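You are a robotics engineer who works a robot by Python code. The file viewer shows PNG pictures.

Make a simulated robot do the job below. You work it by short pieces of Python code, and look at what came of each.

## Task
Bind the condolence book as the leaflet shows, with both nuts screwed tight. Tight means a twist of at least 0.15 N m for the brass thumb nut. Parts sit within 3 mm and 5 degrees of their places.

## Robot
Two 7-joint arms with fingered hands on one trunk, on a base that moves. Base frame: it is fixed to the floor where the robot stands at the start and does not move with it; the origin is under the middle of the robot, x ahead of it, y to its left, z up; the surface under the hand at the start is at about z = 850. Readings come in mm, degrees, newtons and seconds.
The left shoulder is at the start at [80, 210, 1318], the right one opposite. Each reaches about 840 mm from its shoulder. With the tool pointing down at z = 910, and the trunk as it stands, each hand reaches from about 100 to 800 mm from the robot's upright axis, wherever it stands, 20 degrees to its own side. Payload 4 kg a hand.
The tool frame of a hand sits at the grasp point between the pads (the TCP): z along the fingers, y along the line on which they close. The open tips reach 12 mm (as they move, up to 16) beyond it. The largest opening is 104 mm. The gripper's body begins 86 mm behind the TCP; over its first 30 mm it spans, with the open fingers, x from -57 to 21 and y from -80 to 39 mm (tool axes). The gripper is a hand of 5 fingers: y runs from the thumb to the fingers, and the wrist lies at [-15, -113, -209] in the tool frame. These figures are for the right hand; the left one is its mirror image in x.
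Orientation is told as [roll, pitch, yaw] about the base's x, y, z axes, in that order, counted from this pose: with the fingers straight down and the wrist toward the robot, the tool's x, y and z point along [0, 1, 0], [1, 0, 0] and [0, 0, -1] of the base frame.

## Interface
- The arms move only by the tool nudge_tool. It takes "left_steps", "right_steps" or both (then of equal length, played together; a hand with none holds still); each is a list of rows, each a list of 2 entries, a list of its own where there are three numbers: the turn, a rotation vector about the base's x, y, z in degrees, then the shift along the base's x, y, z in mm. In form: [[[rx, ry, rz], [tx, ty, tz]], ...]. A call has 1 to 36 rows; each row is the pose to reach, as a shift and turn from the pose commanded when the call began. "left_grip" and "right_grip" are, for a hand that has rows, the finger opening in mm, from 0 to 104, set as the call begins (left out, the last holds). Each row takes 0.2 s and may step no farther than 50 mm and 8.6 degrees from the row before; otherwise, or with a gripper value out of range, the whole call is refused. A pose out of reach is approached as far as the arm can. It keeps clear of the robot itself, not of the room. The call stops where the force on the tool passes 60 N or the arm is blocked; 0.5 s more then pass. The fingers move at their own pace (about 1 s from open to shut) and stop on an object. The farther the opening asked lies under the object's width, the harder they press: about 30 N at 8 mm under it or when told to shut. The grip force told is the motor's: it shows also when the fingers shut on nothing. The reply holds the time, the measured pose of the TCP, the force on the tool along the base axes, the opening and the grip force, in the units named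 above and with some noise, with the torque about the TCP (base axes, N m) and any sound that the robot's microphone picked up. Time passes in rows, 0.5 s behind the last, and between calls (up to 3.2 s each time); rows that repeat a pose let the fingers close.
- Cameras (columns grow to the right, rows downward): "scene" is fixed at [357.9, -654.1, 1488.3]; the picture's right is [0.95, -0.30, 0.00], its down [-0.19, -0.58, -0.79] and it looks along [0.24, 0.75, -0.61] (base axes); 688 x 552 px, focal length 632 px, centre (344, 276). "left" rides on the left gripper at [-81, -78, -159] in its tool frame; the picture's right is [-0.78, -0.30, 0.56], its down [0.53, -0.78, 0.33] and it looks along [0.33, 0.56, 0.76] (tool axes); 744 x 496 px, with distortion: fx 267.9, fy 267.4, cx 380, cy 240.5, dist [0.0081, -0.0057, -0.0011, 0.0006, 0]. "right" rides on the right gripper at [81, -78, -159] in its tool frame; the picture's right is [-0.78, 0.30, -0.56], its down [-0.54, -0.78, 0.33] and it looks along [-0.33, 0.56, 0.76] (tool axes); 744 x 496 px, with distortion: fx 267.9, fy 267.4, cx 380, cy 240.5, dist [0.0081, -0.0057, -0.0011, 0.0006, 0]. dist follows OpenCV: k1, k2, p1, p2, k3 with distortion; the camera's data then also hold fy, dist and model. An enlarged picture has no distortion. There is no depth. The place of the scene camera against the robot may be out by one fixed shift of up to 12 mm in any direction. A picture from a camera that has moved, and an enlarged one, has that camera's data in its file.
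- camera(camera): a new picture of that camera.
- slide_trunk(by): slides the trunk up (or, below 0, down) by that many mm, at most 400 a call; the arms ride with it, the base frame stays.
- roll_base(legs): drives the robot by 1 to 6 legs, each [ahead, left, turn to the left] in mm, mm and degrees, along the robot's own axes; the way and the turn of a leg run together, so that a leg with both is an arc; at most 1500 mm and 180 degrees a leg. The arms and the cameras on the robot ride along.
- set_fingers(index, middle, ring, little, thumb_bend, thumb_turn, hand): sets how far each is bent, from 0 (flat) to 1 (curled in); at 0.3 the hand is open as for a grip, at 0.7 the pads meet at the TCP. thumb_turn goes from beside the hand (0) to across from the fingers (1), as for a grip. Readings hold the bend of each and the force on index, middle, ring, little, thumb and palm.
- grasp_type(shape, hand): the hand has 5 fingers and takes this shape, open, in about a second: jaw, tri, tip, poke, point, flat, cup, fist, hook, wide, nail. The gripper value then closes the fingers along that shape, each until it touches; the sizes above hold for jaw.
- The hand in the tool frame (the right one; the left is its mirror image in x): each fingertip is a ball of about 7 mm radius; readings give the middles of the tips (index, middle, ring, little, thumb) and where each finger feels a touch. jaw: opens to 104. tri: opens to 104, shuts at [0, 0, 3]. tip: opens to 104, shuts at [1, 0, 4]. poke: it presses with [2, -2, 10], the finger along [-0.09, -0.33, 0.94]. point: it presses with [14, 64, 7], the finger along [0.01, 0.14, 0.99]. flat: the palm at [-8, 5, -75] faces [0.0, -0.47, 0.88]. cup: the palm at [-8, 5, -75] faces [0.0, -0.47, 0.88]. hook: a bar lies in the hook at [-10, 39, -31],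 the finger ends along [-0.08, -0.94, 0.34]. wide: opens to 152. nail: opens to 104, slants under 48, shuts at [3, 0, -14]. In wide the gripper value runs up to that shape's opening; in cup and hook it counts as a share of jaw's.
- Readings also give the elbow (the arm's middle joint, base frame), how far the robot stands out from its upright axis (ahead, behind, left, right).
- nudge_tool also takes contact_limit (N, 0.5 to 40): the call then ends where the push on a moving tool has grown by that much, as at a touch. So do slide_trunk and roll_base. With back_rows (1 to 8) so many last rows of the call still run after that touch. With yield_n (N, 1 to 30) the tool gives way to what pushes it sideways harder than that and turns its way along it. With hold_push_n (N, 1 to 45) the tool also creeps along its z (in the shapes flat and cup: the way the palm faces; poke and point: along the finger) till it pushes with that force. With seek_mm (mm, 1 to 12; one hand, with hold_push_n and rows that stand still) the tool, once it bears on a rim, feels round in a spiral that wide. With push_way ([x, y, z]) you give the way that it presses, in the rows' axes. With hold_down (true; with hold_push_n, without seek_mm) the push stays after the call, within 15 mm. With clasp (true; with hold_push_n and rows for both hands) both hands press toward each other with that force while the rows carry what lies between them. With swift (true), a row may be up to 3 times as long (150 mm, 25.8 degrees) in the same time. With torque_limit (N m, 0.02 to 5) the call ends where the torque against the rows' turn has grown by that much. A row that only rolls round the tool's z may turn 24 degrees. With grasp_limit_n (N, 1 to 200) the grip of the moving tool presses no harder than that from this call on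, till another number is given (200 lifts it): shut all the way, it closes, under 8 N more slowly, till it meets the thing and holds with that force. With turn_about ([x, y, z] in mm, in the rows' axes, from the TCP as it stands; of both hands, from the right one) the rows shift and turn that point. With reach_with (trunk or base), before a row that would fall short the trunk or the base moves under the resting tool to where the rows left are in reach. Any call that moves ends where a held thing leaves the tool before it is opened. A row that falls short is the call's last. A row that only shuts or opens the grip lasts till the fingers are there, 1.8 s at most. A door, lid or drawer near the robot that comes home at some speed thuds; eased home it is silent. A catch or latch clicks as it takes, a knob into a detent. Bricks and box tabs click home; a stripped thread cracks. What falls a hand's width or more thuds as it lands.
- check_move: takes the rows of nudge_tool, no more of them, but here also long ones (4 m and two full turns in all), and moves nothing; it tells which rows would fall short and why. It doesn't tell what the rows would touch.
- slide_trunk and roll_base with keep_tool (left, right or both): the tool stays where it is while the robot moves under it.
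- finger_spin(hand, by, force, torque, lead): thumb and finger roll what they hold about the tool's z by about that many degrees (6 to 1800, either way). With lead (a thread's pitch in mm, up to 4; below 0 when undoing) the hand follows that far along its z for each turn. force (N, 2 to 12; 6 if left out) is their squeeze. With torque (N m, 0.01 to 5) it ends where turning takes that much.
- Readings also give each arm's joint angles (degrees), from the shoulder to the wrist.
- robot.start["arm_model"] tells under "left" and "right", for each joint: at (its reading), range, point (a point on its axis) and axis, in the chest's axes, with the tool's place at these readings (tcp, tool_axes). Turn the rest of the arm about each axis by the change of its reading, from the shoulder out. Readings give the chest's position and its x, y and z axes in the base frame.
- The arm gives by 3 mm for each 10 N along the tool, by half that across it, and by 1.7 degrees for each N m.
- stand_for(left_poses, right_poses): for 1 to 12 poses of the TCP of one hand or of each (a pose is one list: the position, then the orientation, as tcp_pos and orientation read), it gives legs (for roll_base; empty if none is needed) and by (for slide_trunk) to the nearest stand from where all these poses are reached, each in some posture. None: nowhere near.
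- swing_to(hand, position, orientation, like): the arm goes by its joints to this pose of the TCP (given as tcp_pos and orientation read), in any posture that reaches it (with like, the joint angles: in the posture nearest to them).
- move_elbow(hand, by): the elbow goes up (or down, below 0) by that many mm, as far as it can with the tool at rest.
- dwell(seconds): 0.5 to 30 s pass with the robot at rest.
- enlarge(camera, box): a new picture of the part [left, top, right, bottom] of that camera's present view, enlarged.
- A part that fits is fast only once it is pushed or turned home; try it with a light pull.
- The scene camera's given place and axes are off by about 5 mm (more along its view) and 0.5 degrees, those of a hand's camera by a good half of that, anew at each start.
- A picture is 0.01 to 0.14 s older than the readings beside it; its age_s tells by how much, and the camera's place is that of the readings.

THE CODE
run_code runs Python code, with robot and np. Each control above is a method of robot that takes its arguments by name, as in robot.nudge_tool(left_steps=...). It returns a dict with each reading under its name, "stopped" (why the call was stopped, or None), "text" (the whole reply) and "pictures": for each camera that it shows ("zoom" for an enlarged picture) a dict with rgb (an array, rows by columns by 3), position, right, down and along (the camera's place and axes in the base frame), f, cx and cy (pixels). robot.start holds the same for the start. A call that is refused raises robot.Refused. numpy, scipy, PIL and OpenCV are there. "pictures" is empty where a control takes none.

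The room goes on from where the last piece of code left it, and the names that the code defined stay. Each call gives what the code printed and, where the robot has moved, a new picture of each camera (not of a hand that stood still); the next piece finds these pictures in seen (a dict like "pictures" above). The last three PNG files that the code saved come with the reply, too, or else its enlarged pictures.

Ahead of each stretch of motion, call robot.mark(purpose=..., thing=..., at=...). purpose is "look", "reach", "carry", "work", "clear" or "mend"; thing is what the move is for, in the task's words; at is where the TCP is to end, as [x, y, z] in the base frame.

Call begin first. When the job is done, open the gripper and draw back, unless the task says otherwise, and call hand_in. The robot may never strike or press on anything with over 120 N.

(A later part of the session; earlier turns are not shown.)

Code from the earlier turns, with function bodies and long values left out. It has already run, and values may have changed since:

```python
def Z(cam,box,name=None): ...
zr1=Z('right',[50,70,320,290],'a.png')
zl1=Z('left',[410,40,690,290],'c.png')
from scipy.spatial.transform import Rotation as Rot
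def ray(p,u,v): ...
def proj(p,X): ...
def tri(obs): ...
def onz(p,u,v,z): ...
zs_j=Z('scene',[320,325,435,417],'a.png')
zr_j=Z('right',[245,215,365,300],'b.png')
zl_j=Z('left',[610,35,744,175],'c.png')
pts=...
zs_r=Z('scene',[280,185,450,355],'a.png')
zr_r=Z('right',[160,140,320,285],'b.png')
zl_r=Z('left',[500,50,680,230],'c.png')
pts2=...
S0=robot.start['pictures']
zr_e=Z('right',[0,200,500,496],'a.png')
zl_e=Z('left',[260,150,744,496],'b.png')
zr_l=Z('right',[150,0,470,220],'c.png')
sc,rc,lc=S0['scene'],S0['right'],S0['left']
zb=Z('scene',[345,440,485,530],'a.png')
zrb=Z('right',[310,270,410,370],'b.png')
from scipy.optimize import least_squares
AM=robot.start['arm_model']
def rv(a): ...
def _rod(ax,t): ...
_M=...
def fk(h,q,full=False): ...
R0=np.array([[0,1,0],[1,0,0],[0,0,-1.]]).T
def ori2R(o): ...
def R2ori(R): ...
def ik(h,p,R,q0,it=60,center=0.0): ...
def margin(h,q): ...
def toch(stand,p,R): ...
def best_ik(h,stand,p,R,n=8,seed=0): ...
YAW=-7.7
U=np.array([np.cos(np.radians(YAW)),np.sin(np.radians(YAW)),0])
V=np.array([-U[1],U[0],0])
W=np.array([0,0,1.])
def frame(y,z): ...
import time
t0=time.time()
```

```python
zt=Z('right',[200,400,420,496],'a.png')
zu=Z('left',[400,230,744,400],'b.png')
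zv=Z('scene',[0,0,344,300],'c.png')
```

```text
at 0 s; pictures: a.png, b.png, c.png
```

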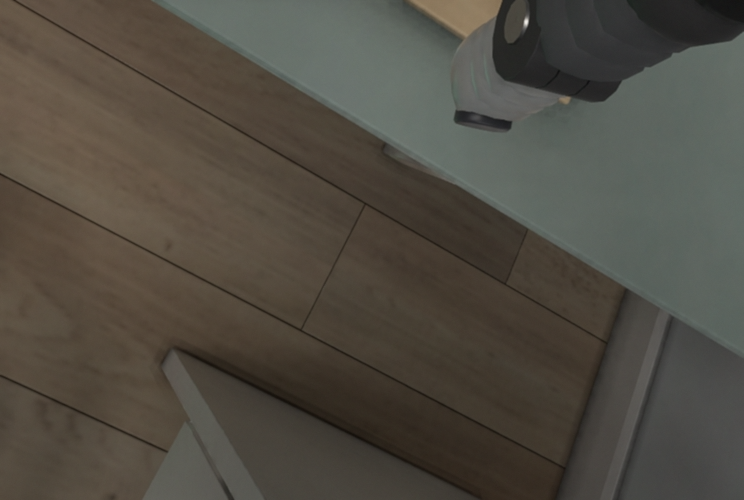

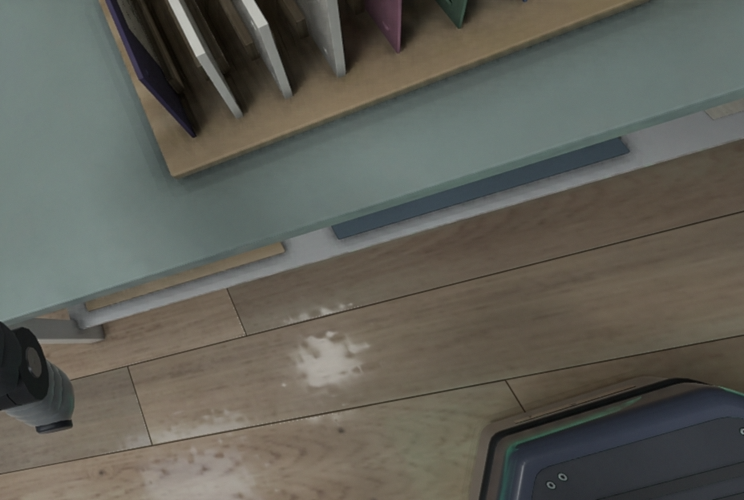

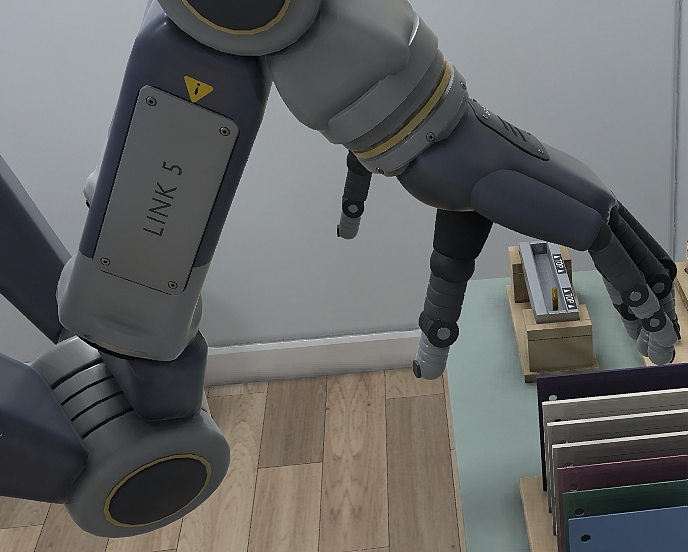

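```python
lL=onz(zu,103,338,0);lR=onz(zt,385,150,0);print('legs',lL,lR,lL@U,lR@U)
for z in (100,150,200,250,300):
    a=onz(zu,85,328,z);b=onz(zu,744,128,z);print(z,a,b,a@U,b@U, 'blue',onz(zu,338,239,z+30)@U)
print('table edge u',np.array([432.66,-26.48,0])@U)
print('cab',onz(zt,174,347,0),onz(zt,480,497,0))
for z in (50,100,200,250): print(z,[onz(zr_e,*uv,z)[:2] for uv in [(165,330),(275,362),(292,465),(0,385)]],[onz(zl_e,*uv,z)[:2] for uv in [(668,320),(544,348),(527,460)]])
def poses_for(phi,tilt=8):
    c,s=np.cos(np.radians(phi)),np.sin(np.radians(phi))
    Rr=frame(V,-c*U-s*W);Rj=rv(-U*np.radians(tilt))@frame(-W,c*V-s*U)
    return [((660,-35,962),Rr),((690,155,965),Rr),((690,155,1085),Rr),((618,-232,935),Rj),((618,-232,990),Rj)]
seeds=[[55,60,-70,60,110,-70,-40],[30,60,-60,50,90,-70,-30],[80,63,-110,60,115,-94,48],[60,60,-80,50,90,-95,30]]
def score(stand,phi):
    out=[]
    for p,R in poses_for(phi):
        pc,Rc=toch(stand,p,R);b=None
        for s in (seeds[:2] if R[2,1]>-0.5 else seeds[2:]):
            q,ep,er=ik('right',pc,Rc,s,it=40,center=0.3)
            if ep<2 and er<1 and q[5]<0 and (b is None or margin('right',q)>b[0]): b=(margin('right',q),q)
        out.append(b)
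    return out
t0=time.time()
for phi in (45,55):
  for y in (-40,-120):
    for hd in (15,30,45,60):
      for z in (1250,1318,1400):
        st=(180+0.135*y,y,hd,z);o=score(st,phi)
        print(phi,st,[None if b is None else round(b[0]) for b in o])
print(time.time()-t0)
```

```text
legs [562.03 603.07   0.  ] [ 403.95 -608.8     0.  ] 476.1541920151063 481.8755480001349
100 [578.33 594.26 100.  ] [ 461.34 -372.75  100.  ] 493.49517530890824 507.12429192303483 blue 514.274387969096
150 [570.31 575.38 150.  ] [ 458.3  -350.45  150.  ] 488.07310515059015 501.12191364012665 blue 507.8022236591055
200 [562.29 556.51 200.  ] [ 455.26 -328.15  200.  ] 482.65103499227234 495.11953535721847 blue 501.3300593491149
250 [554.26 537.64 250.  ] [ 452.21 -305.85  250.  ] 477.2289648339543 489.1171570743102 blue 494.85789503912434
300 [546.24 518.76 300.  ] [ 449.17 -283.55  300.  ] 471.8068946756364 483.11477879140205 blue 488.3857307291338
table edge u 432.30674537849745
cab [ 157.84 -453.77    0.  ] [  97.7 -903.9    0. ]
50 [array([236.5 , 112.57]), array([ 239.81, -117.73]), array([  75.89, -269.84]), array([ 93.46, 270.6 ])] [array([ 231.6, -123.2]), array([247.66,  91.67]), array([ 82.71, 247.78])]
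100 [array([242.81, 106.8 ]), array([ 245.99, -114.6 ]), array([  88.41, -260.83]), array([105.3 , 258.71])] [array([ 238.07, -112.  ]), array([253.47,  94.09]), array([ 95.25, 243.82])]
200 [array([255.44,  95.25]), array([ 258.36, -108.35]), array([ 113.45, -242.81]), array([128.99, 234.95])] [array([251.  , -89.61]), array([265.09,  98.94]), array([120.35, 235.92])]
250 [array([261.75,  89.47]), array([ 264.55, -105.22]), array([ 125.97, -233.8 ]), array([140.83, 223.06])] [array([257.46, -78.41]), array([270.89, 101.36]), array([132.89, 231.97])]
45 (174.6, -40, 15, 1250) [21, 2, 18, 14, 12]
45 (174.6, -40, 15, 1318) [22, None, 12, 16, 15]
45 (174.6, -40, 15, 1400) [17, None, None, 18, 16]
45 (174.6, -40, 30, 1250) [22, 28, 24, 14, 12]
45 (174.6, -40, 30, 1318) [24, 28, 27, 16, 14]
45 (174.6, -40, 30, 1400) [25, None, 29, 18, 18]
45 (174.6, -40, 45, 1250) [18, 29, 25, 2, 2]
45 (174.6, -40, 45, 1318) [19, 31, 28, 2, 2]
45 (174.6, -40, 45, 1400) [23, 30, 30, 2, 2]
45 (174.6, -40, 60, 1250) [None, 25, 21, None, None]
45 (174.6, -40, 60, 1318) [None, 27, 24, None, None]
45 (174.6, -40, 60, 1400) [5, 30, 26, None, None]
45 (163.8, -120, 15, 1250) [23, None, None, 19, 17]
45 (163.8, -120, 15, 1318) [25, None, None, 20, 19]
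45 (163.8, -120, 15, 1400) [None, None, None, 22, 21]
45 (163.8, -120, 30, 1250) [26, 11, 25, 20, 18]
45 (163.8, -120, 30, 1318) [27, None, 21, 22, 20]
45 (163.8, -120, 30, 1400) [29, None, 2, 22, 22]
45 (163.8, -120, 45, 1250) [25, 31, 27, 2, 2]
45 (163.8, -120, 45, 1318) [26, 31, 30, 2, 2]
45 (163.8, -120, 45, 1400) [28, 2, 32, 4, 2]
45 (163.8, -120, 60, 1250) [7, 30, 26, None, None]
45 (163.8, -120, 60, 1318) [9, 32, 29, None, None]
45 (163.8, -120, 60, 1400) [16, 29, 31, None, None]
55 (174.6, -40, 15, 1250) [27, 25, 26, 10, 7]
55 (174.6, -40, 15, 1318) [30, 10, 30, 11, 10]
55 (174.6, -40, 15, 1400) [32, None, 20, 13, 12]
55 (174.6, -40, 30, 1250) [28, 35, 29, 12, 10]
55 (174.6, -40, 30, 1318) [30, 38, 33, 13, 12]
55 (174.6, -40, 30, 1400) [32, 25, 36, 14, 13]
55 (174.6, -40, 45, 1250) [14, 35, 30, 2, 2]
55 (174.6, -40, 45, 1318) [14, 37, 33, 3, 2]
55 (174.6, -40, 45, 1400) [18, 40, 36, 10, 4]
55 (174.6, -40, 60, 1250) [None, 25, 25, None, None]
55 (174.6, -40, 60, 1318) [None, 26, 24, None, None]
55 (174.6, -40, 60, 1400) [2, 31, 25, None, None]
55 (163.8, -120, 15, 1250) [30, None, None, 13, 11]
55 (163.8, -120, 15, 1318) [33, None, None, 15, 14]
55 (163.8, -120, 15, 1400) [25, None, None, 17, 15]
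55 (163.8, -120, 30, 1250) [32, 30, 30, 15, 13]
55 (163.8, -120, 30, 1318) [34, 18, 34, 17, 16]
55 (163.8, -120, 30, 1400) [36, None, 26, 18, 17]
55 (163.8, -120, 45, 1250) [28, 38, 32, 5, 3]
55 (163.8, -120, 45, 1318) [29, 40, 35, 7, 5]
55 (163.8, -120, 45, 1400) [33, 28, 39, 13, 8]
55 (163.8, -120, 60, 1250) [6, 35, 30, None, None]
55 (163.8, -120, 60, 1318) [10, 38, 33, None, None]
55 (163.8, -120, 60, 1400) [13, 41, 36, 2, None]
10.3285071849823
at 0 s; pictures: none, as the robot has not moved
```

```python
def segdist(a,b,c,d):
    s=np.linspace(0,1,40)[:,None];A=a+(b-a)*s;B=c+(d-c)*s
    return np.linalg.norm(A[:,None]-B[None],axis=2).min()
def links(h,st,q):
    p,R,P,A=fk(h,q,True);Rz=rv([0,0,np.radians(st[2])]);o=np.array([st[0],st[1],st[3]])
    return [Rz@x+o for x in (P[1],P[3],P[5],p)]
cs=np.array(sc['position'])
for st in [(170,-90,35,1318),(172,-70,35,1318),(175,-50,33,1318),(170,-90,35,1250),(170,-90,35,1400)]:
    o=score(st,50)
    print(st,[None if b is None else round(b[0]) for b in o])
    L=links('right',st,o[3][1]);print('  q',o[3][1].round(),np.array(L).round().tolist())
    for pt in ([550,-87,927],[626,-98,927]):
        print('  ',[round(segdist(cs,np.array(pt,float),L[i],L[i+1])) for i in range(3)])
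    L=links('right',st,o[0][1]);print('  rack q',o[0][1].round(),np.array(L).round().tolist())
# bundle adjustment
OBS={}
def addobs(name,cam,p,u,v,sig=0.7): OBS.setdefault(name,[]).append((cam,p,u,v,sig))
camof={id(zs_j):'scene',id(zs_r):'scene',id(zr_j):'right',id(zr_r):'right',id(zr1):'right',id(zl_j):'left',id(zl_r):'left',id(zl1):'left',id(zb):'scene',id(zrb):'right'}
pts3={'barH1':[(zb,197,310),(zrb,387,350)],'barH2':[(zb,519,258),(zrb,468,180)],
'barC1':[(zb,95,285),(zrb,337,388)],'barC2':[(zb,595,206),(zrb,469,123)],'barC3':[(zb,625,285),(zrb,505,152)]}
for d in (pts,pts2,pts3):
    for k,o in d.items():
        for p,u,v in o: addobs(k,camof[id(p)],p,u,v,1.2)
CAL={c:np.zeros(6) for c in ('scene','right','left')}
def corr(p,cam,cal=None):
    c=(cal or CAL)[cam];B=np.stack([p['right'],p['down'],p['along']],1)
    q=dict(p);q['position']=np.array(p['position'])+B@c[:3];B2=B@rv(np.radians(c[3:]))
    q['right'],q['down'],q['along']=B2.T;return q
def BA(extra=None,verbose=True):
    names=[k for k in OBS if len(OBS[k])>1]
    X0=[tri([(corr(p,c),u,v) for c,p,u,v,s in OBS[k]])[0] for k in names]
    x0=np.r_[CAL['scene'],CAL['right'],CAL['left'],np.ravel(X0)]
    def res(x):
        cal={'scene':x[:6],'right':x[6:12],'left':x[12:18]};X=dict(zip(names,x[18:].reshape(-1,3)));r=[];cache={}
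        for k in names:
            for c,p,u,v,s in OBS[k]:
                if id(p) not in cache: cache[id(p)]=corr(p,c,cal)
                r+=list((proj(cache[id(p)],X[k])[0]-[u,v])/s)
        r+=list(x[:3]/[6,6,8])+list(x[3:6]/0.35)
        for o in (6,12): r+=list(x[o:o+3]/1.8)+list(x[o+3:o+6]/0.22)
        if extra: r+=list(extra(X,cal))
        return np.array(r)
    s=least_squares(res,x0,loss='soft_l1')
    x=s.x;CAL.update(scene=x[:6],right=x[6:12],left=x[12:18])
    X=dict(zip(names,x[18:].reshape(-1,3)))
    if verbose: print('cost',s.cost,'n',len(s.fun),CAL)
    return X
def ex0(X,cal):
    r=[(X['p1top'][2]-X['p2top'][2])/.3,(X['p1bot'][2]-X['p2bot'][2])/.4,(X['barH1'][2]-X['barH2'][2])/.3]
    for s in ('blue','green','pink','w1','w2','w3'):
        r.append((X[s+'TL'][2]-X['blueTL'][2])/.5);r.append((X[s+'TR'][2]-X['blueTL'][2])/.5)
    return r
XW=BA(ex0)
for k,x in XW.items(): print(k,x,'uv',round(x@U,1),round(x@V,1))
```

```text
(170, -90, 35, 1318) [29, 32, 31, 15, 13]
  q [  92.   64. -106.   61.  110.  -96.   56.] [[354.0, -219.0, 1318.0], [487.0, -456.0, 1191.0], [750.0, -380.0, 1068.0], [618.0, -232.0, 935.0]]
   [5, 85, 133]
   [27, 70, 93]
  rack q [ 64.  51. -76.  65. 102. -86. -39.] [[354.0, -219.0, 1318.0], [548.0, -346.0, 1128.0], [789.0, -167.0, 1113.0], [660.0, -35.0, 962.0]]
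(172, -70, 35, 1318) [28, 35, 31, 14, 12]
  q [  93.   65. -107.   60.  111.  -97.   53.] [[356.0, -199.0, 1318.0], [485.0, -441.0, 1195.0], [750.0, -380.0, 1068.0], [618.0, -232.0, 935.0]]
   [12, 70, 133]
   [23, 55, 93]
  rack q [ 67.  52. -78.  66. 103. -87. -41.] [[356.0, -199.0, 1318.0], [543.0, -339.0, 1130.0], [789.0, -167.0, 1113.0], [660.0, -35.0, 962.0]]
(175, -50, 33, 1318) [27, 35, 31, 16, 13]
  q [  91.   65. -106.   57.  110.  -98.   51.] [[354.0, -185.0, 1318.0], [482.0, -428.0, 1196.0], [750.0, -380.0, 1068.0], [618.0, -232.0, 935.0]]
   [8, 60, 133]
   [24, 45, 93]
  rack q [ 67.  53. -79.  66. 104. -88. -42.] [[354.0, -185.0, 1318.0], [539.0, -333.0, 1133.0], [789.0, -167.0, 1113.0], [660.0, -35.0, 962.0]]
(170, -90, 35, 1250) [27, 34, 28, 13, 11]
  q [  94.   74. -107.   71.  119.  -97.   62.] [[354.0, -219.0, 1250.0], [485.0, -477.0, 1170.0], [750.0, -380.0, 1068.0], [618.0, -232.0, 935.0]]
   [22, 110, 133]
   [50, 99, 93]
  rack q [ 65.  58. -76.  73. 108. -88. -31.] [[354.0, -219.0, 1250.0], [562.0, -363.0, 1089.0], [789.0, -167.0, 1113.0], [660.0, -35.0, 962.0]]
(170, -90, 35, 1400) [31, 4, 35, 19, 17]
  q [ 85.  51. -97.  44.  97. -96.  46.] [[354.0, -219.0, 1400.0], [490.0, -412.0, 1215.0], [750.0, -380.0, 1068.0], [618.0, -232.0, 935.0]]
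   [28, 50, 133]
   [2, 22, 93]
  rack q [ 58.  45. -72.  51.  96. -84. -52.] [[354.0, -219.0, 1400.0], [537.0, -315.0, 1182.0], [789.0, -167.0, 1113.0], [660.0, -35.0, 962.0]]
cost 14.639617037231721 n 199 {'scene': array([-2.84, -3.82, -4.31,  0.27,  0.15,  0.07]), 'right': array([-0.16,  0.25,  0.15,  0.04, -0.12, -0.19]), 'left': array([-0.05, -0.29,  0.25,  0.08, -0.05,  0.03])}
p1top [549.51 -86.56 929.11] uv 556.1 -12.2
p2top [624.45 -96.42 929.18] uv 631.7 -11.9
p1bot [549.77 -86.44 890.19] uv 556.4 -12.0
p2bot [624.79 -96.32 890.19] uv 632.1 -11.7
nutA [627.88 -60.04 877.66] uv 630.3 24.6
nutB [ 659.53 -176.59  877.24] uv 677.2 -86.6
blueTL [513.27 -13.37 978.65] uv 510.4 55.5
blueTR [673.58 -35.18 978.44] uv 672.2 55.4
blueBL [513.33 -15.58 866.27] uv 510.8 53.3
blueH1 [525.58 -15.65 959.61] uv 522.9 54.9
blueH2 [525.16 -16.22 884.12] uv 522.6 54.3
greenTL [517.79  18.06 978.83] uv 510.7 87.3
greenTR [677.57  -3.26 978.63] uv 671.9 87.6
greenBL [517.75  16.27 867.32] uv 510.9 85.5
pinkTL [522.15  49.64 978.6 ] uv 510.8 119.1
pinkTR [681.92  28.25 978.57] uv 672.0 119.4
pinkBL [521.8   47.95 867.99] uv 510.7 117.4
w1TL [526.02  79.49 978.7 ] uv 510.6 149.3
w1TR [686.12  58.19 978.74] uv 672.1 149.6
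w2TL [529.97 111.5  978.42] uv 510.2 181.5
w2TR [690.25  89.86 978.57] uv 672.0 181.5
w3TL [534.36 143.53 978.59] uv 510.3 213.8
w3TR [694.5  121.41 978.77] uv 672.0 213.4
covTL [538.19 175.78 983.34] uv 509.8 246.3
covTR [704.3  152.01 984.11] uv 677.6 245.0
boardNL [520.98 200.22 865.39] uv 489.5 268.2
barH1 [ 523.92 -279.38  880.4 ] uv 556.6 -206.7
barH2 [ 598.67 -289.28  880.4 ] uv 632.0 -206.5
barC1 [ 504.39 -265.59  879.26] uv 535.4 -195.6
barC2 [ 621.56 -281.69  879.79] uv 653.7 -195.9
barC3 [ 618.74 -302.51  879.42] uv 653.7 -216.9
at 0 s; pictures: none, as the robot has not moved
```

```python
def uvz(u,v,z): return u*U+v*V+z*W
def touv(p): p=np.asarray(p);return np.stack([p@U,p@V,p[...,2]],-1)
CAMT={'left':(np.array([-81,-78,-159.]),np.array([[-0.78,-0.30,0.56],[0.53,-0.78,0.33],[0.33,0.56,0.76]])),
      'right':(np.array([81,-78,-159.]),np.array([[-0.78,0.30,-0.56],[-0.54,-0.78,0.33],[-0.33,0.56,0.76]]))}
def camat(h,p,R):
    c,B=CAMT[h];B=B/np.linalg.norm(B,axis=1)[:,None]
    return dict(position=p+R@c,right=R@B[0],down=R@B[1],along=R@B[2],f=267.9,cx=380,cy=240.5)
st=(172,-75,35,1318)
tg=np.array([uvz(556,-12,929),uvz(632,-12,929),uvz(655,149,968),uvz(655,246,968),uvz(655,55,968),uvz(594,-165,900)])
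for campos in [uvz(365,100,1200),uvz(380,110,1240),uvz(400,120,1280)]:
  for o in [(0,0,0),(0,0,-15),(0,-15,-15),(0,-25,-10),(-15,-15,0),(-15,-25,0),(15,-15,-20)]:
    R=ori2R(o);p=campos-R@CAMT['left'][0]
    pc,Rc=toch(st,p,R);q,ep,er=ik('left',pc,Rc,_M['left']['at'],center=0.3)
    L=links('left',st,q)
    print(touv(campos),o,'tcp',touv(p).round(),round(ep),round(margin('left',q)),q.round(),'elb',L[1].round(),proj(camat('left',p,R),tg).round().astype(int).tolist())
```

```text
[ 365.  100. 1200.] (0, 0, 0) tcp [ 431.  191. 1041.] 0 16 [-15.  10. -20. 126.   3. -99.   2.] elb [ 147.  160. 1020.] [[592, 117], [551, 75], [406, 126], [349, 166], [476, 77], [759, 9]]
[ 365.  100. 1200.] (0, 0, -15) tcp [ 453.  170. 1041.] 0 17 [ -3.  16. -33. 121.  16. -98.  -5.] elb [ 168.  187. 1026.] [[525, 134], [481, 106], [364, 168], [316, 215], [418, 116], [624, 34]]
[ 365.  100. 1200.] (0, -15, -15) tcp [ 491.  166. 1067.] 0 24 [-13.  11. -20. 123.  16. -82. -10.] elb [ 148.  162. 1020.] [[575, 201], [527, 173], [406, 225], [355, 266], [461, 180], [681, 110]]
[ 365.  100. 1200.] (0, -25, -10) tcp [ 506.  175. 1089.] 0 22 [-16.   6. -16. 125.  13. -70.  -9.] elb [ 126.  150. 1018.] [[642, 245], [585, 209], [446, 251], [390, 287], [509, 211], [787, 152]]
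[ 365.  100. 1200.] (-15, -15, 0) tcp [ 479.  153. 1052.] 0 23 [-18.   2. -13. 124.  16. -75.   3.] elb [ 107.  143. 1018.] [[561, 245], [527, 204], [399, 216], [337, 240], [465, 191], [685, 193]]
[ 365.  100. 1200.] (-15, -25, 0) tcp [ 503.  156. 1075.] 0 23 [-19.   1. -12. 124.  17. -63.  -0.] elb [  99.  141. 1018.] [[596, 294], [554, 249], [419, 259], [357, 281], [487, 234], [732, 240]]
[ 365.  100. 1200.] (15, -15, -20) tcp [ 498.  193. 1092.] 0 23 [-13.  15. -24. 124.   7. -84. -16.] elb [ 170.  172. 1024.] [[638, 144], [572, 126], [447, 211], [404, 262], [498, 152], [765, 0]]
[ 380.  110. 1240.] (0, 0, 0) tcp [ 446.  201. 1081.] 0 12 [  19.   35.  -60.  125.   24. -103.   25.] elb [ 200.  285. 1069.] [[610, 146], [569, 104], [430, 147], [373, 184], [498, 104], [766, 49]]
[ 380.  110. 1240.] (0, 0, -15) tcp [ 468.  180. 1081.] 0 28 [ 26.  56. -76. 119.  46. -84.  29.] elb [ 216.  367. 1148.] [[547, 156], [503, 126], [390, 184], [343, 228], [442, 136], [640, 62]]
[ 380.  110. 1240.] (0, -15, -15) tcp [ 506.  176. 1107.] 0 26 [ -3.  24. -31. 121.  22. -88.  -2.] elb [ 198.  206. 1037.] [[601, 225], [550, 193], [430, 242], [379, 281], [486, 199], [703, 135]]
[ 380.  110. 1240.] (0, -25, -10) tcp [ 521.  185. 1129.] 0 23 [-12.  18. -19. 124.  15. -79.  -4.] elb [ 180.  175. 1027.] [[676, 275], [612, 233], [470, 272], [413, 306], [535, 233], [819, 182]]
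[ 380.  110. 1240.] (-15, -15, 0) tcp [ 494.  163. 1092.] 0 23 [-13.  13. -17. 124.  18. -84.   8.] elb [ 159.  165. 1022.] [[577, 274], [542, 230], [416, 240], [356, 261], [481, 216], [695, 222]]
[ 380.  110. 1240.] (-15, -25, 0) tcp [ 518.  166. 1115.] 0 23 [-17.  11. -13. 124.  18. -73.   4.] elb [ 151.  157. 1020.] [[617, 327], [572, 276], [437, 283], [375, 304], [505, 261], [750, 272]]
[ 380.  110. 1240.] (15, -15, -20) tcp [ 513.  203. 1132.] 0 24 [ -3.  29. -34. 122.  15. -91.  -8.] elb [ 221.  220. 1049.] [[678, 163], [605, 141], [476, 223], [431, 272], [529, 166], [804, 22]]
[ 400.  120. 1280.] (0, 0, 0) tcp [ 466.  211. 1121.] 0 27 [ 29.  83. -83. 120.  57. -78.  56.] elb [ 227.  417. 1282.] [[629, 175], [588, 131], [452, 170], [395, 202], [519, 131], [777, 85]]
[ 400.  120. 1280.] (0, 0, -15) tcp [ 488.  190. 1121.] 0 32 [ 26.  78. -79. 115.  61. -75.  37.] elb [ 238.  406. 1252.] [[569, 177], [525, 146], [415, 201], [368, 241], [467, 156], [657, 87]]
[ 400.  120. 1280.] (0, -15, -15) tcp [ 526.  186. 1147.] 0 28 [ 11.  43. -49. 117.  34. -87.  13.] elb [ 239.  292. 1090.] [[630, 249], [575, 213], [455, 260], [403, 298], [511, 219], [729, 161]]
[ 400.  120. 1280.] (0, -25, -10) tcp [ 541.  195. 1169.] 0 27 [ -5.  31. -28. 120.  20. -84.   3.] elb [ 231.  219. 1052.] [[714, 307], [642, 259], [496, 294], [436, 327], [563, 257], [858, 214]]
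[ 400.  120. 1280.] (-15, -15, 0) tcp [ 514.  173. 1132.] 0 26 [  2.  28. -35. 121.  25. -88.  19.] elb [ 210.  227. 1047.] [[594, 304], [558, 256], [434, 264], [374, 284], [498, 243], [709, 253]]
[ 400.  120. 1280.] (-15, -25, 0) tcp [ 538.  176. 1155.] 0 26 [-12.  23. -19. 121.  21. -80.   9.] elb [ 205.  187. 1036.] [[642, 363], [592, 306], [456, 310], [393, 329], [525, 289], [773, 307]]
[ 400.  120. 1280.] (15, -15, -20) tcp [ 533.  213. 1172.] 0 26 [ 12.  52. -53. 118.  31. -89.  10.] elb [ 259.  319. 1124.] [[724, 184], [641, 158], [507, 237], [459, 285], [563, 181], [852, 43]]
at 0 s; pictures: none, as the robot has not moved
```

```python
def show(r,h=None):
    ks=['stopped','time']
    for hh in (['left','right'] if h is None else [h]):
        ks+=[hh+'_'+k for k in ('tcp_pos','orientation','contact_force','torque','width','grip_force','finger forces','fingertips','joint angles','elbow')]
    ks+=['robot x, y, heading','chest position']
    for k in ks:
        if k in r: print(k,':',r[k] if not isinstance(r[k],np.ndarray) else r[k].tolist())
    for k in r:
        if k not in robot.start and k not in ks: print(k,':',r[k])
robot.mark(purpose='reach',thing='first block of pages in the rack',at=[622,95,1186])
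r=robot.roll_base(legs=[[143,-122,35]])
print(r['text']); last=r
```

```text
time: 2.2
left_tcp_pos: [419.9, 384.6, 1114.8]
left_orientation: [-0.1, 0.1, 34.9]
left_contact_force: [-0.4, -0.1, -0.6]
left_torque: [-0.01, 0.02, 0.03]
left_width: 103.8
left_grip_force: 0.0
left_shape: jaw
left_bend: [0.3, 0.3, 0.3, 0.3, 0.3, 0.97]
left_finger forces: [0.1, 0.1, 0.0, 0.0, 0.1, 0.1]
left_fingertips: [[-6.3, 57.6, 2.9], [10.8, 58.4, 4.3], [27.7, 60.0, 0.7], [43.2, 57.3, -18.6], [0.4, -58.8, 2.2]]
left_joint angles: [6.8, 32.5, 0.9, 118.1, 4.6, -113.8, -4.4]
left_elbow: [223.6, 241.9, 1053.4]
right_tcp_pos: [629.5, 105.0, 1185.4]
right_orientation: [-0.1, 0.0, 35.0]
right_contact_force: [-0.3, -0.9, 1.1]
right_torque: [-0.04, 0.02, -0.02]
right_width: 103.7
right_grip_force: 0.1
right_shape: jaw
right_bend: [0.3, 0.3, 0.3, 0.3, 0.3, 0.97]
right_finger forces: [0.0, 0.0, 0.1, 0.0, 0.1, 0.1]
right_fingertips: [[5.8, 58.3, 3.0], [-11.4, 59.4, 3.6], [-27.9, 58.8, 0.4], [-43.2, 56.6, -18.6], [0.2, -58.4, 1.9]]
right_joint angles: [-41.3, 54.7, 30.8, 111.9, -36.9, -115.6, -16.4]
right_elbow: [400.7, 30.9, 1131.5]
trunk travel left (down, up): [-693.0, 147.0]
robot x, y, heading: [170.4, -75.1, 34.9]
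stands out: [554.0, 270.0, 295.0, 300.0]
chest position: [171.3, -70.9, 1318.0]
chest axes: [[0.8199, 0.5725, -0.0015], [-0.5725, 0.8199, -0.0011], [0.0006, 0.0018, 1.0]]
at 2 s; pictures: scene, right, left
```

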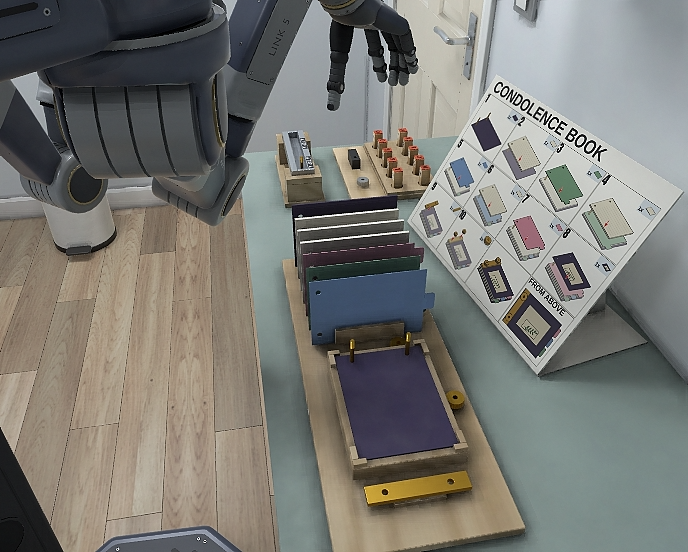

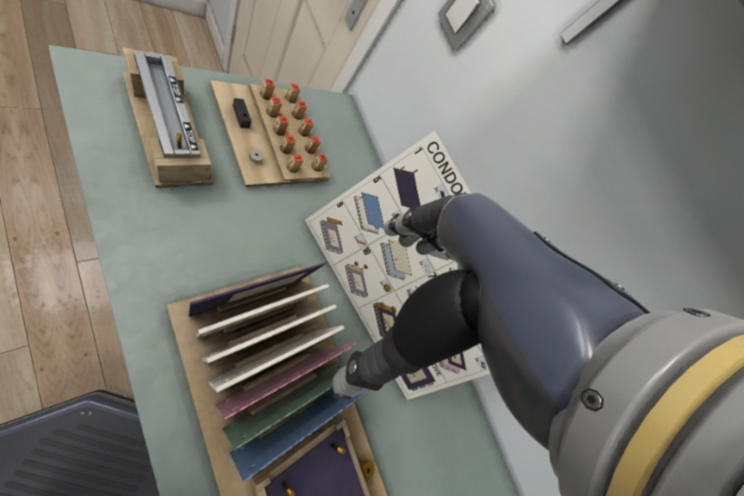

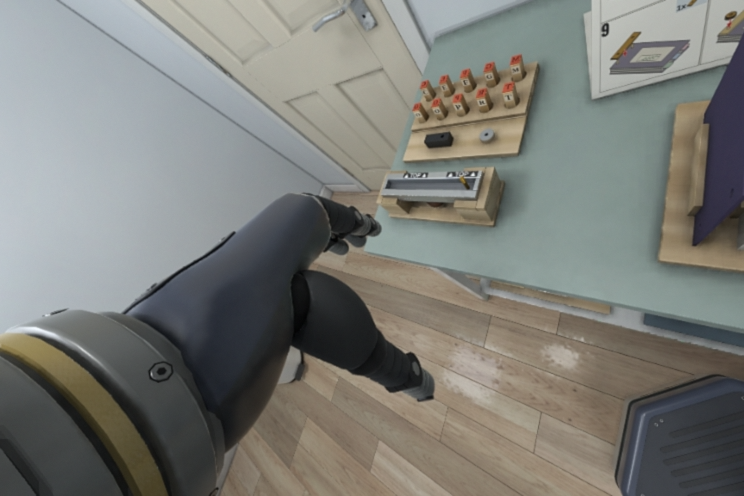

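```python
zr2a=Z('right',[175,250,365,400],'a.png')
zr2b=Z('right',[210,370,390,496],'b.png')
zs_h=Z('scene',[310,0,430,120],'c.png')
for k in XW:
    a=proj(corr(zr2a,'right'),XW[k])[0];b=proj(corr(zr2b,'right'),XW[k])[0]
    print(k,a.round(1),b.round(1))
```

```text
p1top [441.1 826.9] [337.1 505.6]
p2top [612.9 679.6] [540.3 331.3]
p1bot [412.1 786.8] [302.7 458.2]
p2bot [574.8 654.9] [495.2 302.2]
nutA [533.8 571.4] [446.7 203.3]
nutB [696.3 741.2] [639.  404.2]
blueTL [273.9 781.6] [139.2 452. ]
blueTR [690.9 477.8] [632.6  92.5]
blueBL [231.3 683.7] [ 88.7 336.2]
blueH1 [306.3 732.3] [177.5 393.7]
blueH2 [269.6 672.4] [134.  322.9]
greenTL [244.2 673.3] [104.  323.8]
greenTR [663.2 402.2] [599.8   3.1]
greenBL [208.7 602. ] [ 62.  239.6]
pinkTL [214.5 568. ] [ 68.9 199.2]
pinkTR [636.8 328.6] [568.6 -84.1]
pinkBL [185.7 522.9] [ 34.7 145.9]
w1TL [186.6 472.1] [35.7 85.8]
w1TR [612.6 260.1] [ 540.  -165.1]
w2TL [156.6 372.6] [  0.3 -32. ]
w2TR [586.7 189.6] [ 509.3 -248.5]
w3TL [129.1 275.1] [ -32.2 -147.4]
w3TR [562.  120.6] [ 480.1 -330.2]
covTL [100.3 178.5] [ -66.3 -261.7]
covTR [553.7  47.1] [ 470.3 -417.2]
boardNL [ 24.1 188.6] [-156.6 -249.8]
barH1 [ 568.3 1311.3] [ 487.6 1078.9]
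barH2 [ 718.8 1108.8] [665.6 839.2]
barC1 [ 506.8 1342. ] [ 414.8 1115.3]
barC2 [ 746.  1033.4] [697.8 750.1]
barC3 [ 762.7 1083.6] [717.6 809.4]
at 2 s; pictures: a.png, b.png, c.png
```

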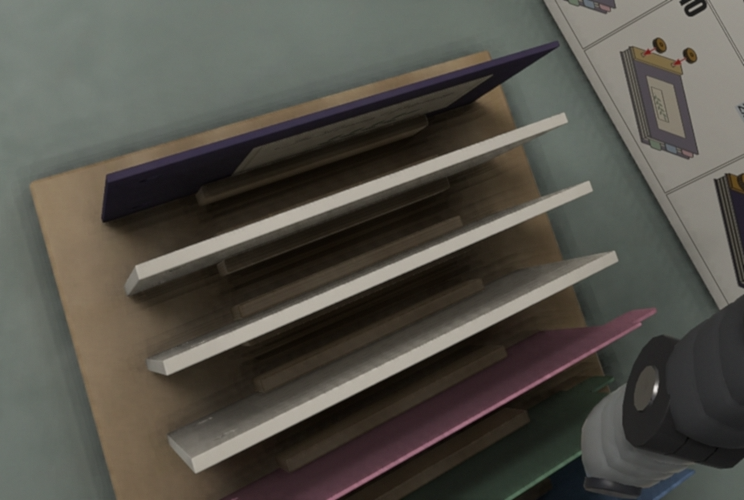

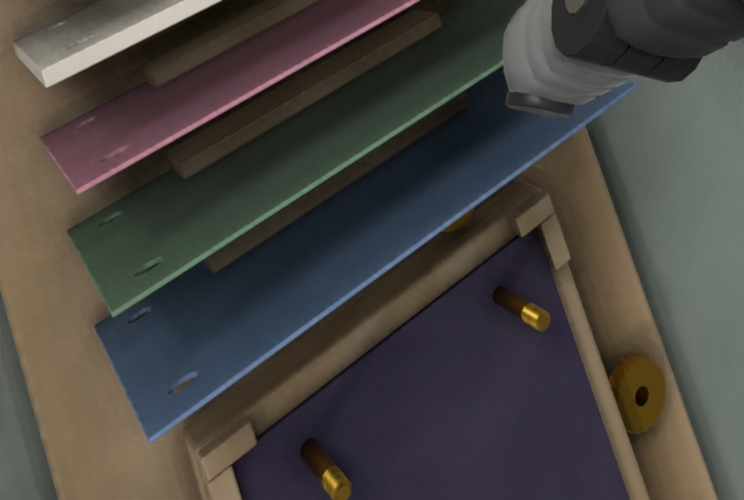

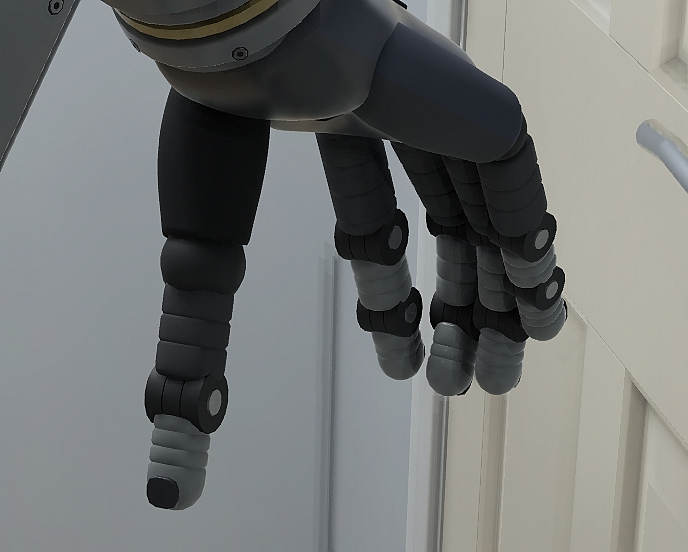

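```python
for k,u,v in [('covTL',107,176),('covTR',557,43),('w3TL',137.5,272),('w3TR',565.5,118),('w2TL',164.5,367),('w2TR',590.5,185),('w1TL',194,464),('w1TR',616,256),('pinkTR',639,321),('boardNL',30,184)]:
    addobs(k,'right',zr2a,u,v,1.2)
for k,u,v in [('p1top',341,491),('p2top',543,321),('p1bot',311,448),('p2bot',502,295),('nutB',642,396),('blueTL',151,439),('blueTR',634,84),('blueBL',96,327),('blueH1',183,383),('blueH2',139,315),('greenTL',113,313),('greenBL',68,232),('pinkTL',78,191),('pinkBL',42,139)]:
    addobs(k,'right',zr2b,u,v,1.2)
XW=BA(ex0)
for k in XW:
    print(k,touv(XW[k]),[ (c[0],(proj(corr(p,c),XW[k])[0]-[u,v]).round(1).tolist()) for c,p,u,v,s in OBS[k]])
Rr=ori2R(last['right_orientation']);tips=np.array(last['right_tcp_pos'])+np.array(last['right_fingertips'])@Rr.T
print(proj(corr(zs_h,'scene'),tips))
print(zr2a['position'],np.array(last['right_tcp_pos'])+Rr@CAMT['right'][0], seen['right']['position'])
print(Rr.T@(zr2a['position']-np.array(last['right_tcp_pos'])), Rr.T@zr2a['right'],Rr.T@zr2a['along'])
```

```text
cost 32.07123019467287 n 247 {'scene': array([ -1.47,  -2.42, -10.16,   0.25,   0.24,   0.14]), 'right': array([-0.99, -2.03, -0.13, -0.1 ,  0.03, -0.13]), 'left': array([-2.11,  0.09,  2.71,  0.14, -0.02,  0.08])}
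p1top [559.02 -11.62 924.91] [('s', [-0.5, 0.1]), ('r', [-0.2, -0.3]), ('l', [-0.7, 0.1]), ('r', [1.8, 2.8])]
p2top [635.44 -11.55 924.99] [('s', [-0.0, 0.3]), ('r', [-0.2, -0.3]), ('l', [-0.3, 0.7]), ('r', [1.0, 0.8])]
p1bot [559.35 -11.63 885.75] [('s', [0.5, -0.0]), ('r', [0.0, -1.0]), ('l', [0.5, -0.1]), ('r', [-2.5, 0.1])]
p2bot [635.75 -11.65 885.8 ] [('s', [0.6, 0.2]), ('r', [-0.7, -0.6]), ('l', [1.5, -0.6]), ('r', [-2.9, -0.7])]
nutA [633.94  25.09 873.17] [('s', [0.3, -0.2]), ('r', [-0.2, 0.4])]
nutB [681.69 -87.69 872.02] [('r', [-0.1, 0.1]), ('l', [0.4, -0.2]), ('r', [-0.1, -0.7])]
blueTL [513.19  56.68 975.18] [('s', [0.4, 0.4]), ('r', [2.0, -0.5]), ('l', [-0.5, 0.2]), ('r', [-1.5, 0.2])]
blueTR [676.33  56.48 974.81] [('s', [0.0, -1.0]), ('r', [-1.1, 0.6]), ('l', [-0.2, 0.0]), ('r', [1.5, 0.6])]
blueBL [513.42  54.48 861.53] [('s', [1.0, -0.4]), ('r', [0.0, 1.4]), ('l', [-0.4, -0.1]), ('r', [-0.3, 0.1])]
blueH1 [525.21  56.24 955.94] [('s', [0.6, 0.1]), ('r', [-1.9, -1.4]), ('l', [1.8, 1.2]), ('r', [1.0, 0.1])]
blueH2 [524.93  55.43 879.72] [('s', [-0.6, -0.1]), ('l', [0.5, 0.5]), ('r', [0.7, -0.4])]
greenTL [513.2   88.85 975.38] [('s', [0.2, -0.1]), ('r', [0.3, 1.2]), ('l', [-0.6, 0.1]), ('r', [-0.1, -0.1])]
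greenTR [676.15  88.79 975.11] [('s', [-0.2, -0.4]), ('r', [0.7, 0.1]), ('l', [-0.0, 0.3])]
greenBL [513.33  86.98 862.99] [('r', [-0.4, 0.4]), ('l', [-0.0, -0.3]), ('r', [0.2, -0.1])]
pinkTL [513.3  120.91 975.26] [('s', [0.7, -0.2]), ('r', [-0.1, 0.4]), ('l', [0.8, -0.2]), ('r', [-0.3, -0.8])]
pinkTR [676.44 121.27 974.92] [('s', [-0.4, -0.8]), ('r', [0.3, 0.3]), ('l', [-1.8, 0.4]), ('r', [0.7, 1.5])]
pinkBL [513.37 119.12 863.46] [('r', [0.1, 0.4]), ('l', [-0.2, -0.6]), ('r', [-0.4, -0.2])]
w1TL [513.29 151.54 975.21] [('s', [0.4, -0.3]), ('r', [-0.0, 0.5]), ('l', [-0.7, 0.3]), ('r', [0.1, 0.5])]
w1TR [676.45 151.34 975.27] [('s', [0.2, 0.0]), ('l', [0.7, 0.3]), ('r', [0.2, -0.3]), ('r', [-0.1, -0.3])]
w2TL [512.94 183.84 975.04] [('s', [-0.1, -0.1]), ('r', [-0.2, -0.1]), ('l', [0.6, -1.4]), ('r', [-0.2, -0.3])]
w2TR [676.55 183.76 975.05] [('s', [-0.4, -0.1]), ('r', [0.7, -0.0]), ('l', [-1.0, -0.5]), ('r', [-0.3, 0.2])]
w3TL [513.05 216.18 975.3 ] [('s', [0.3, 0.2]), ('r', [-0.0, 1.1]), ('l', [0.4, -1.9]), ('r', [-0.6, -1.2])]
w3TR [676.32 215.57 975.35] [('s', [-0.5, 0.6]), ('r', [1.1, 0.2]), ('l', [-0.4, 0.3]), ('r', [-0.0, -0.5])]
covTL [512.26 248.84 980.5 ] [('s', [-0.8, -0.5]), ('r', [0.3, 0.6]), ('l', [0.4, 0.0]), ('r', [0.2, -0.7])]
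covTR [682.35 248.03 980.43] [('s', [-0.2, 0.7]), ('r', [-0.2, -0.4]), ('l', [-0.9, -0.5]), ('r', [0.0, 0.3])]
boardNL [492.23 271.62 860.57] [('s', [-0.4, 0.3]), ('r', [-0.0, -0.5]), ('l', [-0.4, -0.2]), ('r', [0.1, 0.3])]
barH1 [ 558.98 -208.62  876.16] [('s', [-0.1, -0.0]), ('r', [0.2, -0.2])]
barH2 [ 635.2  -208.59  876.18] [('s', [0.3, -0.1]), ('r', [-0.4, 0.5])]
barC1 [ 537.6  -197.36  874.93] [('s', [-0.7, 0.2]), ('r', [0.5, -1.2])]
barC2 [ 657.1  -197.95  875.6 ] [('s', [-0.3, 0.2]), ('r', [0.3, -0.6])]
barC3 [ 657.05 -219.2   875.26] [('s', [-0.1, 0.1]), ('r', [0.1, -0.2])]
[[408.41 352.25]
 [458.17 365.55]
 [504.4  367.61]
 [548.96 316.54]
 [186.56 474.4 ]]
[ 516.4  126.9 1343.2] [ 518.99  126.84 1344.26] [ 516.4  126.9 1343.2]
[  82.54  -80.08 -157.94] [-0.78  0.3  -0.56] [-0.33  0.56  0.76]
at 2 s; pictures: none, as the robot has not moved
```

```python
for i in range(3):
    r=robot.camera(camera='right');print(list(r.keys()),r['text'][:300]);print(r['pictures']['right']['position'],r['pictures']['right']['along'])
PHI=50
def Rrack(phi=PHI):
    c,s=np.cos(np.radians(phi)),np.sin(np.radians(phi));return frame(V,-c*U-s*W)
def Rjig(phi=PHI,tilt=8):
    c,s=np.cos(np.radians(phi)),np.sin(np.radians(phi));return rv(-U*np.radians(tilt))@frame(-W,c*V-s*U)
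print(R2ori(Rrack()),R2ori(Rjig()))
def row(p0,Ra,p,R): return [np.degrees(Rot.from_matrix(R@Ra.T).as_rotvec()).tolist(),(np.array(p)-p0).tolist()]
CMD={'right':(np.array(last['right_tcp_pos']),ori2R(last['right_orientation'])),'left':(np.array(last['left_tcp_pos']),ori2R(last['left_orientation']))}
p0,Ra=CMD['right']
rows=[row(p0,Ra,uvz(680,151,1000),Rrack()),row(p0,Ra,uvz(657,151,966),Rrack()),row(p0,Ra,uvz(657,151,1090),Rrack()),row(p0,Ra,uvz(640,-140,990),Rjig()),row(p0,Ra,uvz(640,-140,930),Rjig())]
c=robot.check_move(right_steps=rows);print(c['text'])
p0,Ra=CMD['left']
c=robot.check_move(left_steps=[row(p0,Ra,uvz(421,191,1050),ori2R([0,0,0]))]);print(c['text'])
```

```text
['stopped', 'text', 'taken', 'pictures'] taken
[ 516.4  126.9 1343.2] [ 0.65  0.05 -0.76]
['stopped', 'text', 'taken', 'pictures'] taken
[ 516.4  126.9 1343.2] [ 0.65  0.05 -0.76]
['stopped', 'text', 'taken', 'pictures'] taken
[ 516.4  126.9 1343.2] [ 0.65  0.05 -0.76]
[40.   0.  82.3] [-50.   82.  -97.7]
every row is in reach
right fingertips at the last pose, as now bent (base frame): [[616.0, -227.0, 872.0], [603.0, -238.0, 873.0], [593.0, -252.0, 875.0], [594.0, -276.0, 880.0], [614.0, -216.0, 989.0]]
every row is in reach
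left fingertips at the last pose, as now bent (base frame): [[501.0, 126.0, 1048.0], [502.0, 143.0, 1047.0], [503.0, 160.0, 1051.0], [500.0, 175.0, 1070.0], [384.0, 132.0, 1048.0]]
at 2 s; pictures: scene
```

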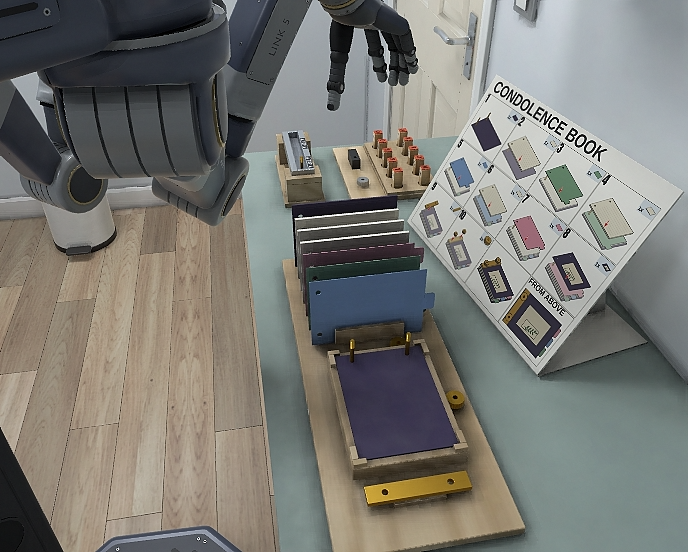

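```python
from scipy.spatial.transform import Slerp
from scipy.interpolate import CubicSpline
def rdist(Ra,Rb): return np.degrees(Rot.from_matrix(Rb@Ra.T).magnitude())
def smooth_path(wps,blend=0.35,N=400):
    """wps: list of (p,R); returns dense list with rounded corners"""
    P=[np.array(w[0],float) for w in wps];Rs=[w[1] for w in wps]
    L=[max(np.linalg.norm(P[i+1]-P[i])/45,rdist(Rs[i],Rs[i+1])/8,1e-3) for i in range(len(P)-1)]
    s=np.r_[0,np.cumsum(L)];t=np.linspace(0,s[-1],N)
    sl=Slerp(s,Rot.from_matrix(np.array(Rs)))
    def at(tt):
        tt=np.clip(tt,0,s[-1]);return np.stack([np.interp(tt,s,[p[k] for p in P]) for k in range(3)],-1),sl(tt)
    out=[]
    for tt in t:
        w=min(blend,tt,s[-1]-tt)
        pp,rr=at(tt+np.linspace(-w,w,7))
        out.append((pp.mean(0),rr.mean().as_matrix()))
    return out
def timed(path,vmax=42,wmax=7.5,v0=10,v1=5,acc=14,n=None):
    d=np.array([max(np.linalg.norm(path[i+1][0]-path[i][0])/vmax,rdist(path[i][1],path[i+1][1])/wmax) for i in range(len(path)-1)])
    s=np.r_[0,np.cumsum(d)];a=acc/vmax
    v=np.minimum(1,np.minimum(np.sqrt((v0/vmax)**2+2*a*s),np.sqrt((v1/vmax)**2+2*a*(s[-1]-s))))
    t=np.r_[0,np.cumsum(d/((v[1:]+v[:-1])/2))]
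    n=max(int(np.ceil(t[-1]*1.02)),n or 1)
    idx=np.interp(np.linspace(0,t[-1],n+1)[1:],t,np.arange(len(path)))
    out=[]
    for i in idx:
        k=min(int(i),len(path)-2);f=i-k
        out.append((path[k][0]*(1-f)+path[k+1][0]*f,rv(Rot.from_matrix(path[k+1][1]@path[k][1].T).as_rotvec()*f)@path[k][1]))
    return out
def plan(h,wps,blend=0.35,**kw): return timed(smooth_path([CMD[h]]+list(wps),blend,N=200),**kw)
def torows(h,poses): 
    p0,Ra=CMD[h];return [row(p0,Ra,p,R) for p,R in poses]
def meas(r,h): return np.array(r[h+'_tcp_pos']),ori2R(r[h+'_orientation'])
def run(right=None,left=None,check=False,**kw):
    global last
    if right is not None and left is not None:
        n=max(len(right),len(left));right=right+[right[-1]]*(n-len(right));left=left+[left[-1]]*(n-len(left))
    a={}
    if right is not None: a['right_steps']=torows('right',right)
    if left is not None: a['left_steps']=torows('left',left)
    if check:
        c=robot.check_move(**a);print(len(right or left),'rows',c['text']);return c
    r=robot.nudge_tool(**a,**kw);last=r
    for h,ps in (('right',right),('left',left)):
        if ps is None: continue
        CMD[h]=ps[-1] if r['stopped'] is None else meas(r,h)
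        p,R=meas(r,h)
        print(h,'uvz',touv(p).round(1),'err',(touv(p)-touv(ps[-1][0])).round(1),np.degrees(Rot.from_matrix(R@ps[-1][1].T).as_rotvec()).round(2),'F',r[h+'_contact_force'],'T',r[h+'_torque'],'w',r[h+'_width'],'g',r[h+'_grip_force'],r[h+'_finger forces'])
        print('   q',r[h+'_joint angles'],'elbow',r[h+'_elbow'])
    print('stopped',r['stopped'],'t',r['time'],{k:r[k] for k in r if k not in robot.start and k!='pictures'})
    return r
robot.mark(purpose='reach',thing='first block of pages in the rack',at=uvz(657,151.5,966).tolist())
r=robot.grasp_type(shape='tri',hand='right');last=r
print(r['text'])
```

```text
time: 3.1
left_tcp_pos: [422.2, 384.8, 1113.8]
left_orientation: [-0.1, 0.1, 34.9]
left_contact_force: [0.0, 0.1, -0.5]
left_torque: [0.02, -0.02, -0.03]
left_width: 103.8
left_grip_force: 0.0
left_shape: jaw
left_bend: [0.3, 0.3, 0.3, 0.3, 0.3, 0.97]
left_finger forces: [0.1, 0.1, 0.0, 0.1, 0.0, 0.1]
left_fingertips: [[-6.3, 57.6, 2.9], [10.8, 58.4, 4.3], [27.7, 60.0, 0.7], [43.2, 57.3, -18.6], [0.4, -58.8, 2.2]]
left_joint angles: [6.7, 32.6, 0.9, 117.9, 4.5, -113.7, -4.4]
left_elbow: [223.6, 241.9, 1053.4]
right_tcp_pos: [629.0, 105.4, 1184.5]
right_orientation: [-0.1, 0.0, 34.9]
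right_contact_force: [-0.1, -0.1, 0.1]
right_torque: [0.02, 0.0, 0.0]
right_width: 102.1
right_grip_force: 0.1
right_shape: tri
right_bend: [0.31, 0.3, 0.92, 0.92, 0.3, 0.97]
right_finger forces: [0.1, 0.0, 0.0, 0.1, 0.0, 0.0]
right_fingertips: [[8.4, 58.1, 2.5], [-9.0, 59.2, 3.8], [-24.6, -6.4, -49.7], [-37.3, -9.0, -55.8], [0.2, -58.4, 1.9]]
right_joint angles: [-41.3, 54.7, 30.8, 111.8, -36.9, -115.5, -16.3]
right_elbow: [399.1, 32.3, 1132.2]
trunk travel left (down, up): [-693.0, 147.0]
robot x, y, heading: [170.6, -75.1, 34.9]
stands out: [555.0, 270.0, 294.0, 300.0]
chest position: [172.0, -71.5, 1317.7]
chest axes: [[0.8201, 0.5723, -0.0025], [-0.5723, 0.8201, -0.0006], [0.0018, 0.0019, 1.0]]
at 3 s; pictures: scene
```

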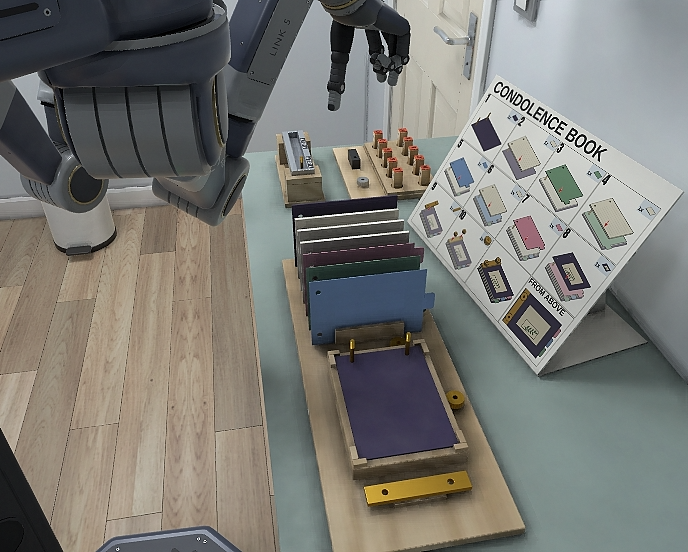

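```python
CMD['right']=(np.array([629.0,105.2,1185.0]),ori2R([-0.1,0.05,34.95]))
CMD['left']=(np.array([421.0,384.7,1114.4]),ori2R([-0.1,0.1,34.9]))
Rk=Rrack();tz=Rk[:,2]
G1=uvz(658.3,151.5,966)
pr=plan('right',[(G1-tz*75+W*15,Rk),(G1-tz*32,Rk)],blend=0.8,wmax=6.5)
pl=plan('left',[(uvz(421,191,1052),ori2R([0,0,0]))],vmax=35)
n=len(pr);pl=[CMD['left']]*max(0,n-len(pl))+pl
print(len(pr),len(pl))
c=run(right=pr,left=pl,check=True)
```

```text
13 13
13 rows every row is in reach
left fingertips at the last pose, as now bent (base frame): [[500.0, 126.0, 1050.0], [501.0, 143.0, 1049.0], [502.0, 160.0, 1053.0], [499.0, 175.0, 1072.0], [383.0, 132.0, 1051.0]]
right fingertips at the last pose, as now bent (base frame): [[692.0, 117.0, 994.0], [705.0, 116.0, 982.0], [743.0, 44.0, 1014.0], [755.0, 41.0, 1010.0], [683.0, 0.0, 990.0]]
at 3 s; pictures: scene
```

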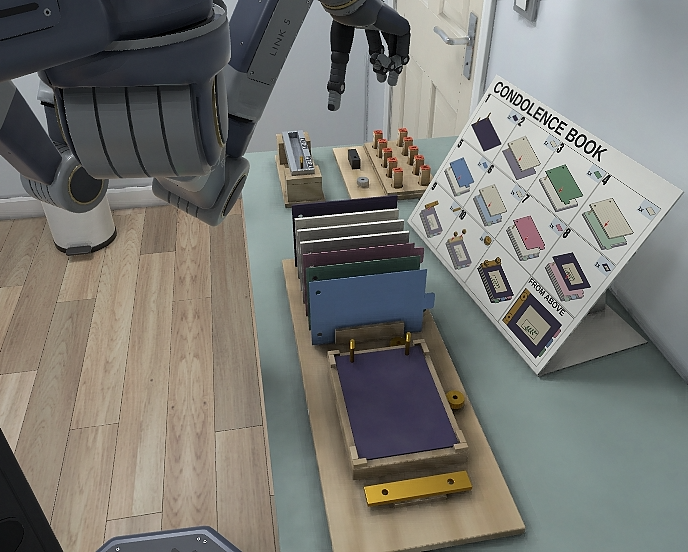

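```python
pr=plan('right',[(G1-tz*70+W*12,Rk),(G1-tz*32,Rk)],blend=0.8,wmax=6.5,n=15)
pl=plan('left',[(uvz(421,191,1052),ori2R([0,0,0]))],vmax=35)
pl=[CMD['left']]*3+pl
r=run(right=pr,left=pl,right_grip=17,left_grip=30)
print(r['right_fingertips'])
```

```text
right uvz [677.3 150.4 991.6] err [-1.6 -1.1  1.1] [0.21 0.07 0.1 ] F [0.7, -0.1, -0.3] T [0.01, 0.03, 0.0] w 15.7 g 0.1 [0.0, 0.0, 0.0, 0.0, 0.0, 0.0]
   q [-9.9, 69.1, 93.6, 55.8, -37.7, -113.8, -79.0] elbow [539.5, 11.4, 1212.4]
left uvz [ 419.8  191.  1052. ] err [-1.2 -0.   0. ] [ 0.1 -0.2  0.2] F [-0.6, 0.2, -0.1] T [-0.01, -0.01, -0.01] w 28.7 g 0.0 [0.0, 0.0, 0.0, 0.0, 0.0, 0.0]
   q [-17.2, 10.5, -18.7, 129.9, 2.1, -102.4, 3.0] elbow [144.7, 161.0, 1021.9]
stopped None t 7.2 {"left joints allow a turn about the tool's z of": [180.0, -40.0], "right joints allow a turn about the tool's z of": [160.0, -40.0]}
[[9.2, 15.8, 4.1], [-9.4, 15.3, 3.8], [-24.8, -6.7, -55.6], [-36.2, -7.7, -62.3], [-0.3, -16.0, 3.2]]
at 7 s; pictures: scene, right, left
```

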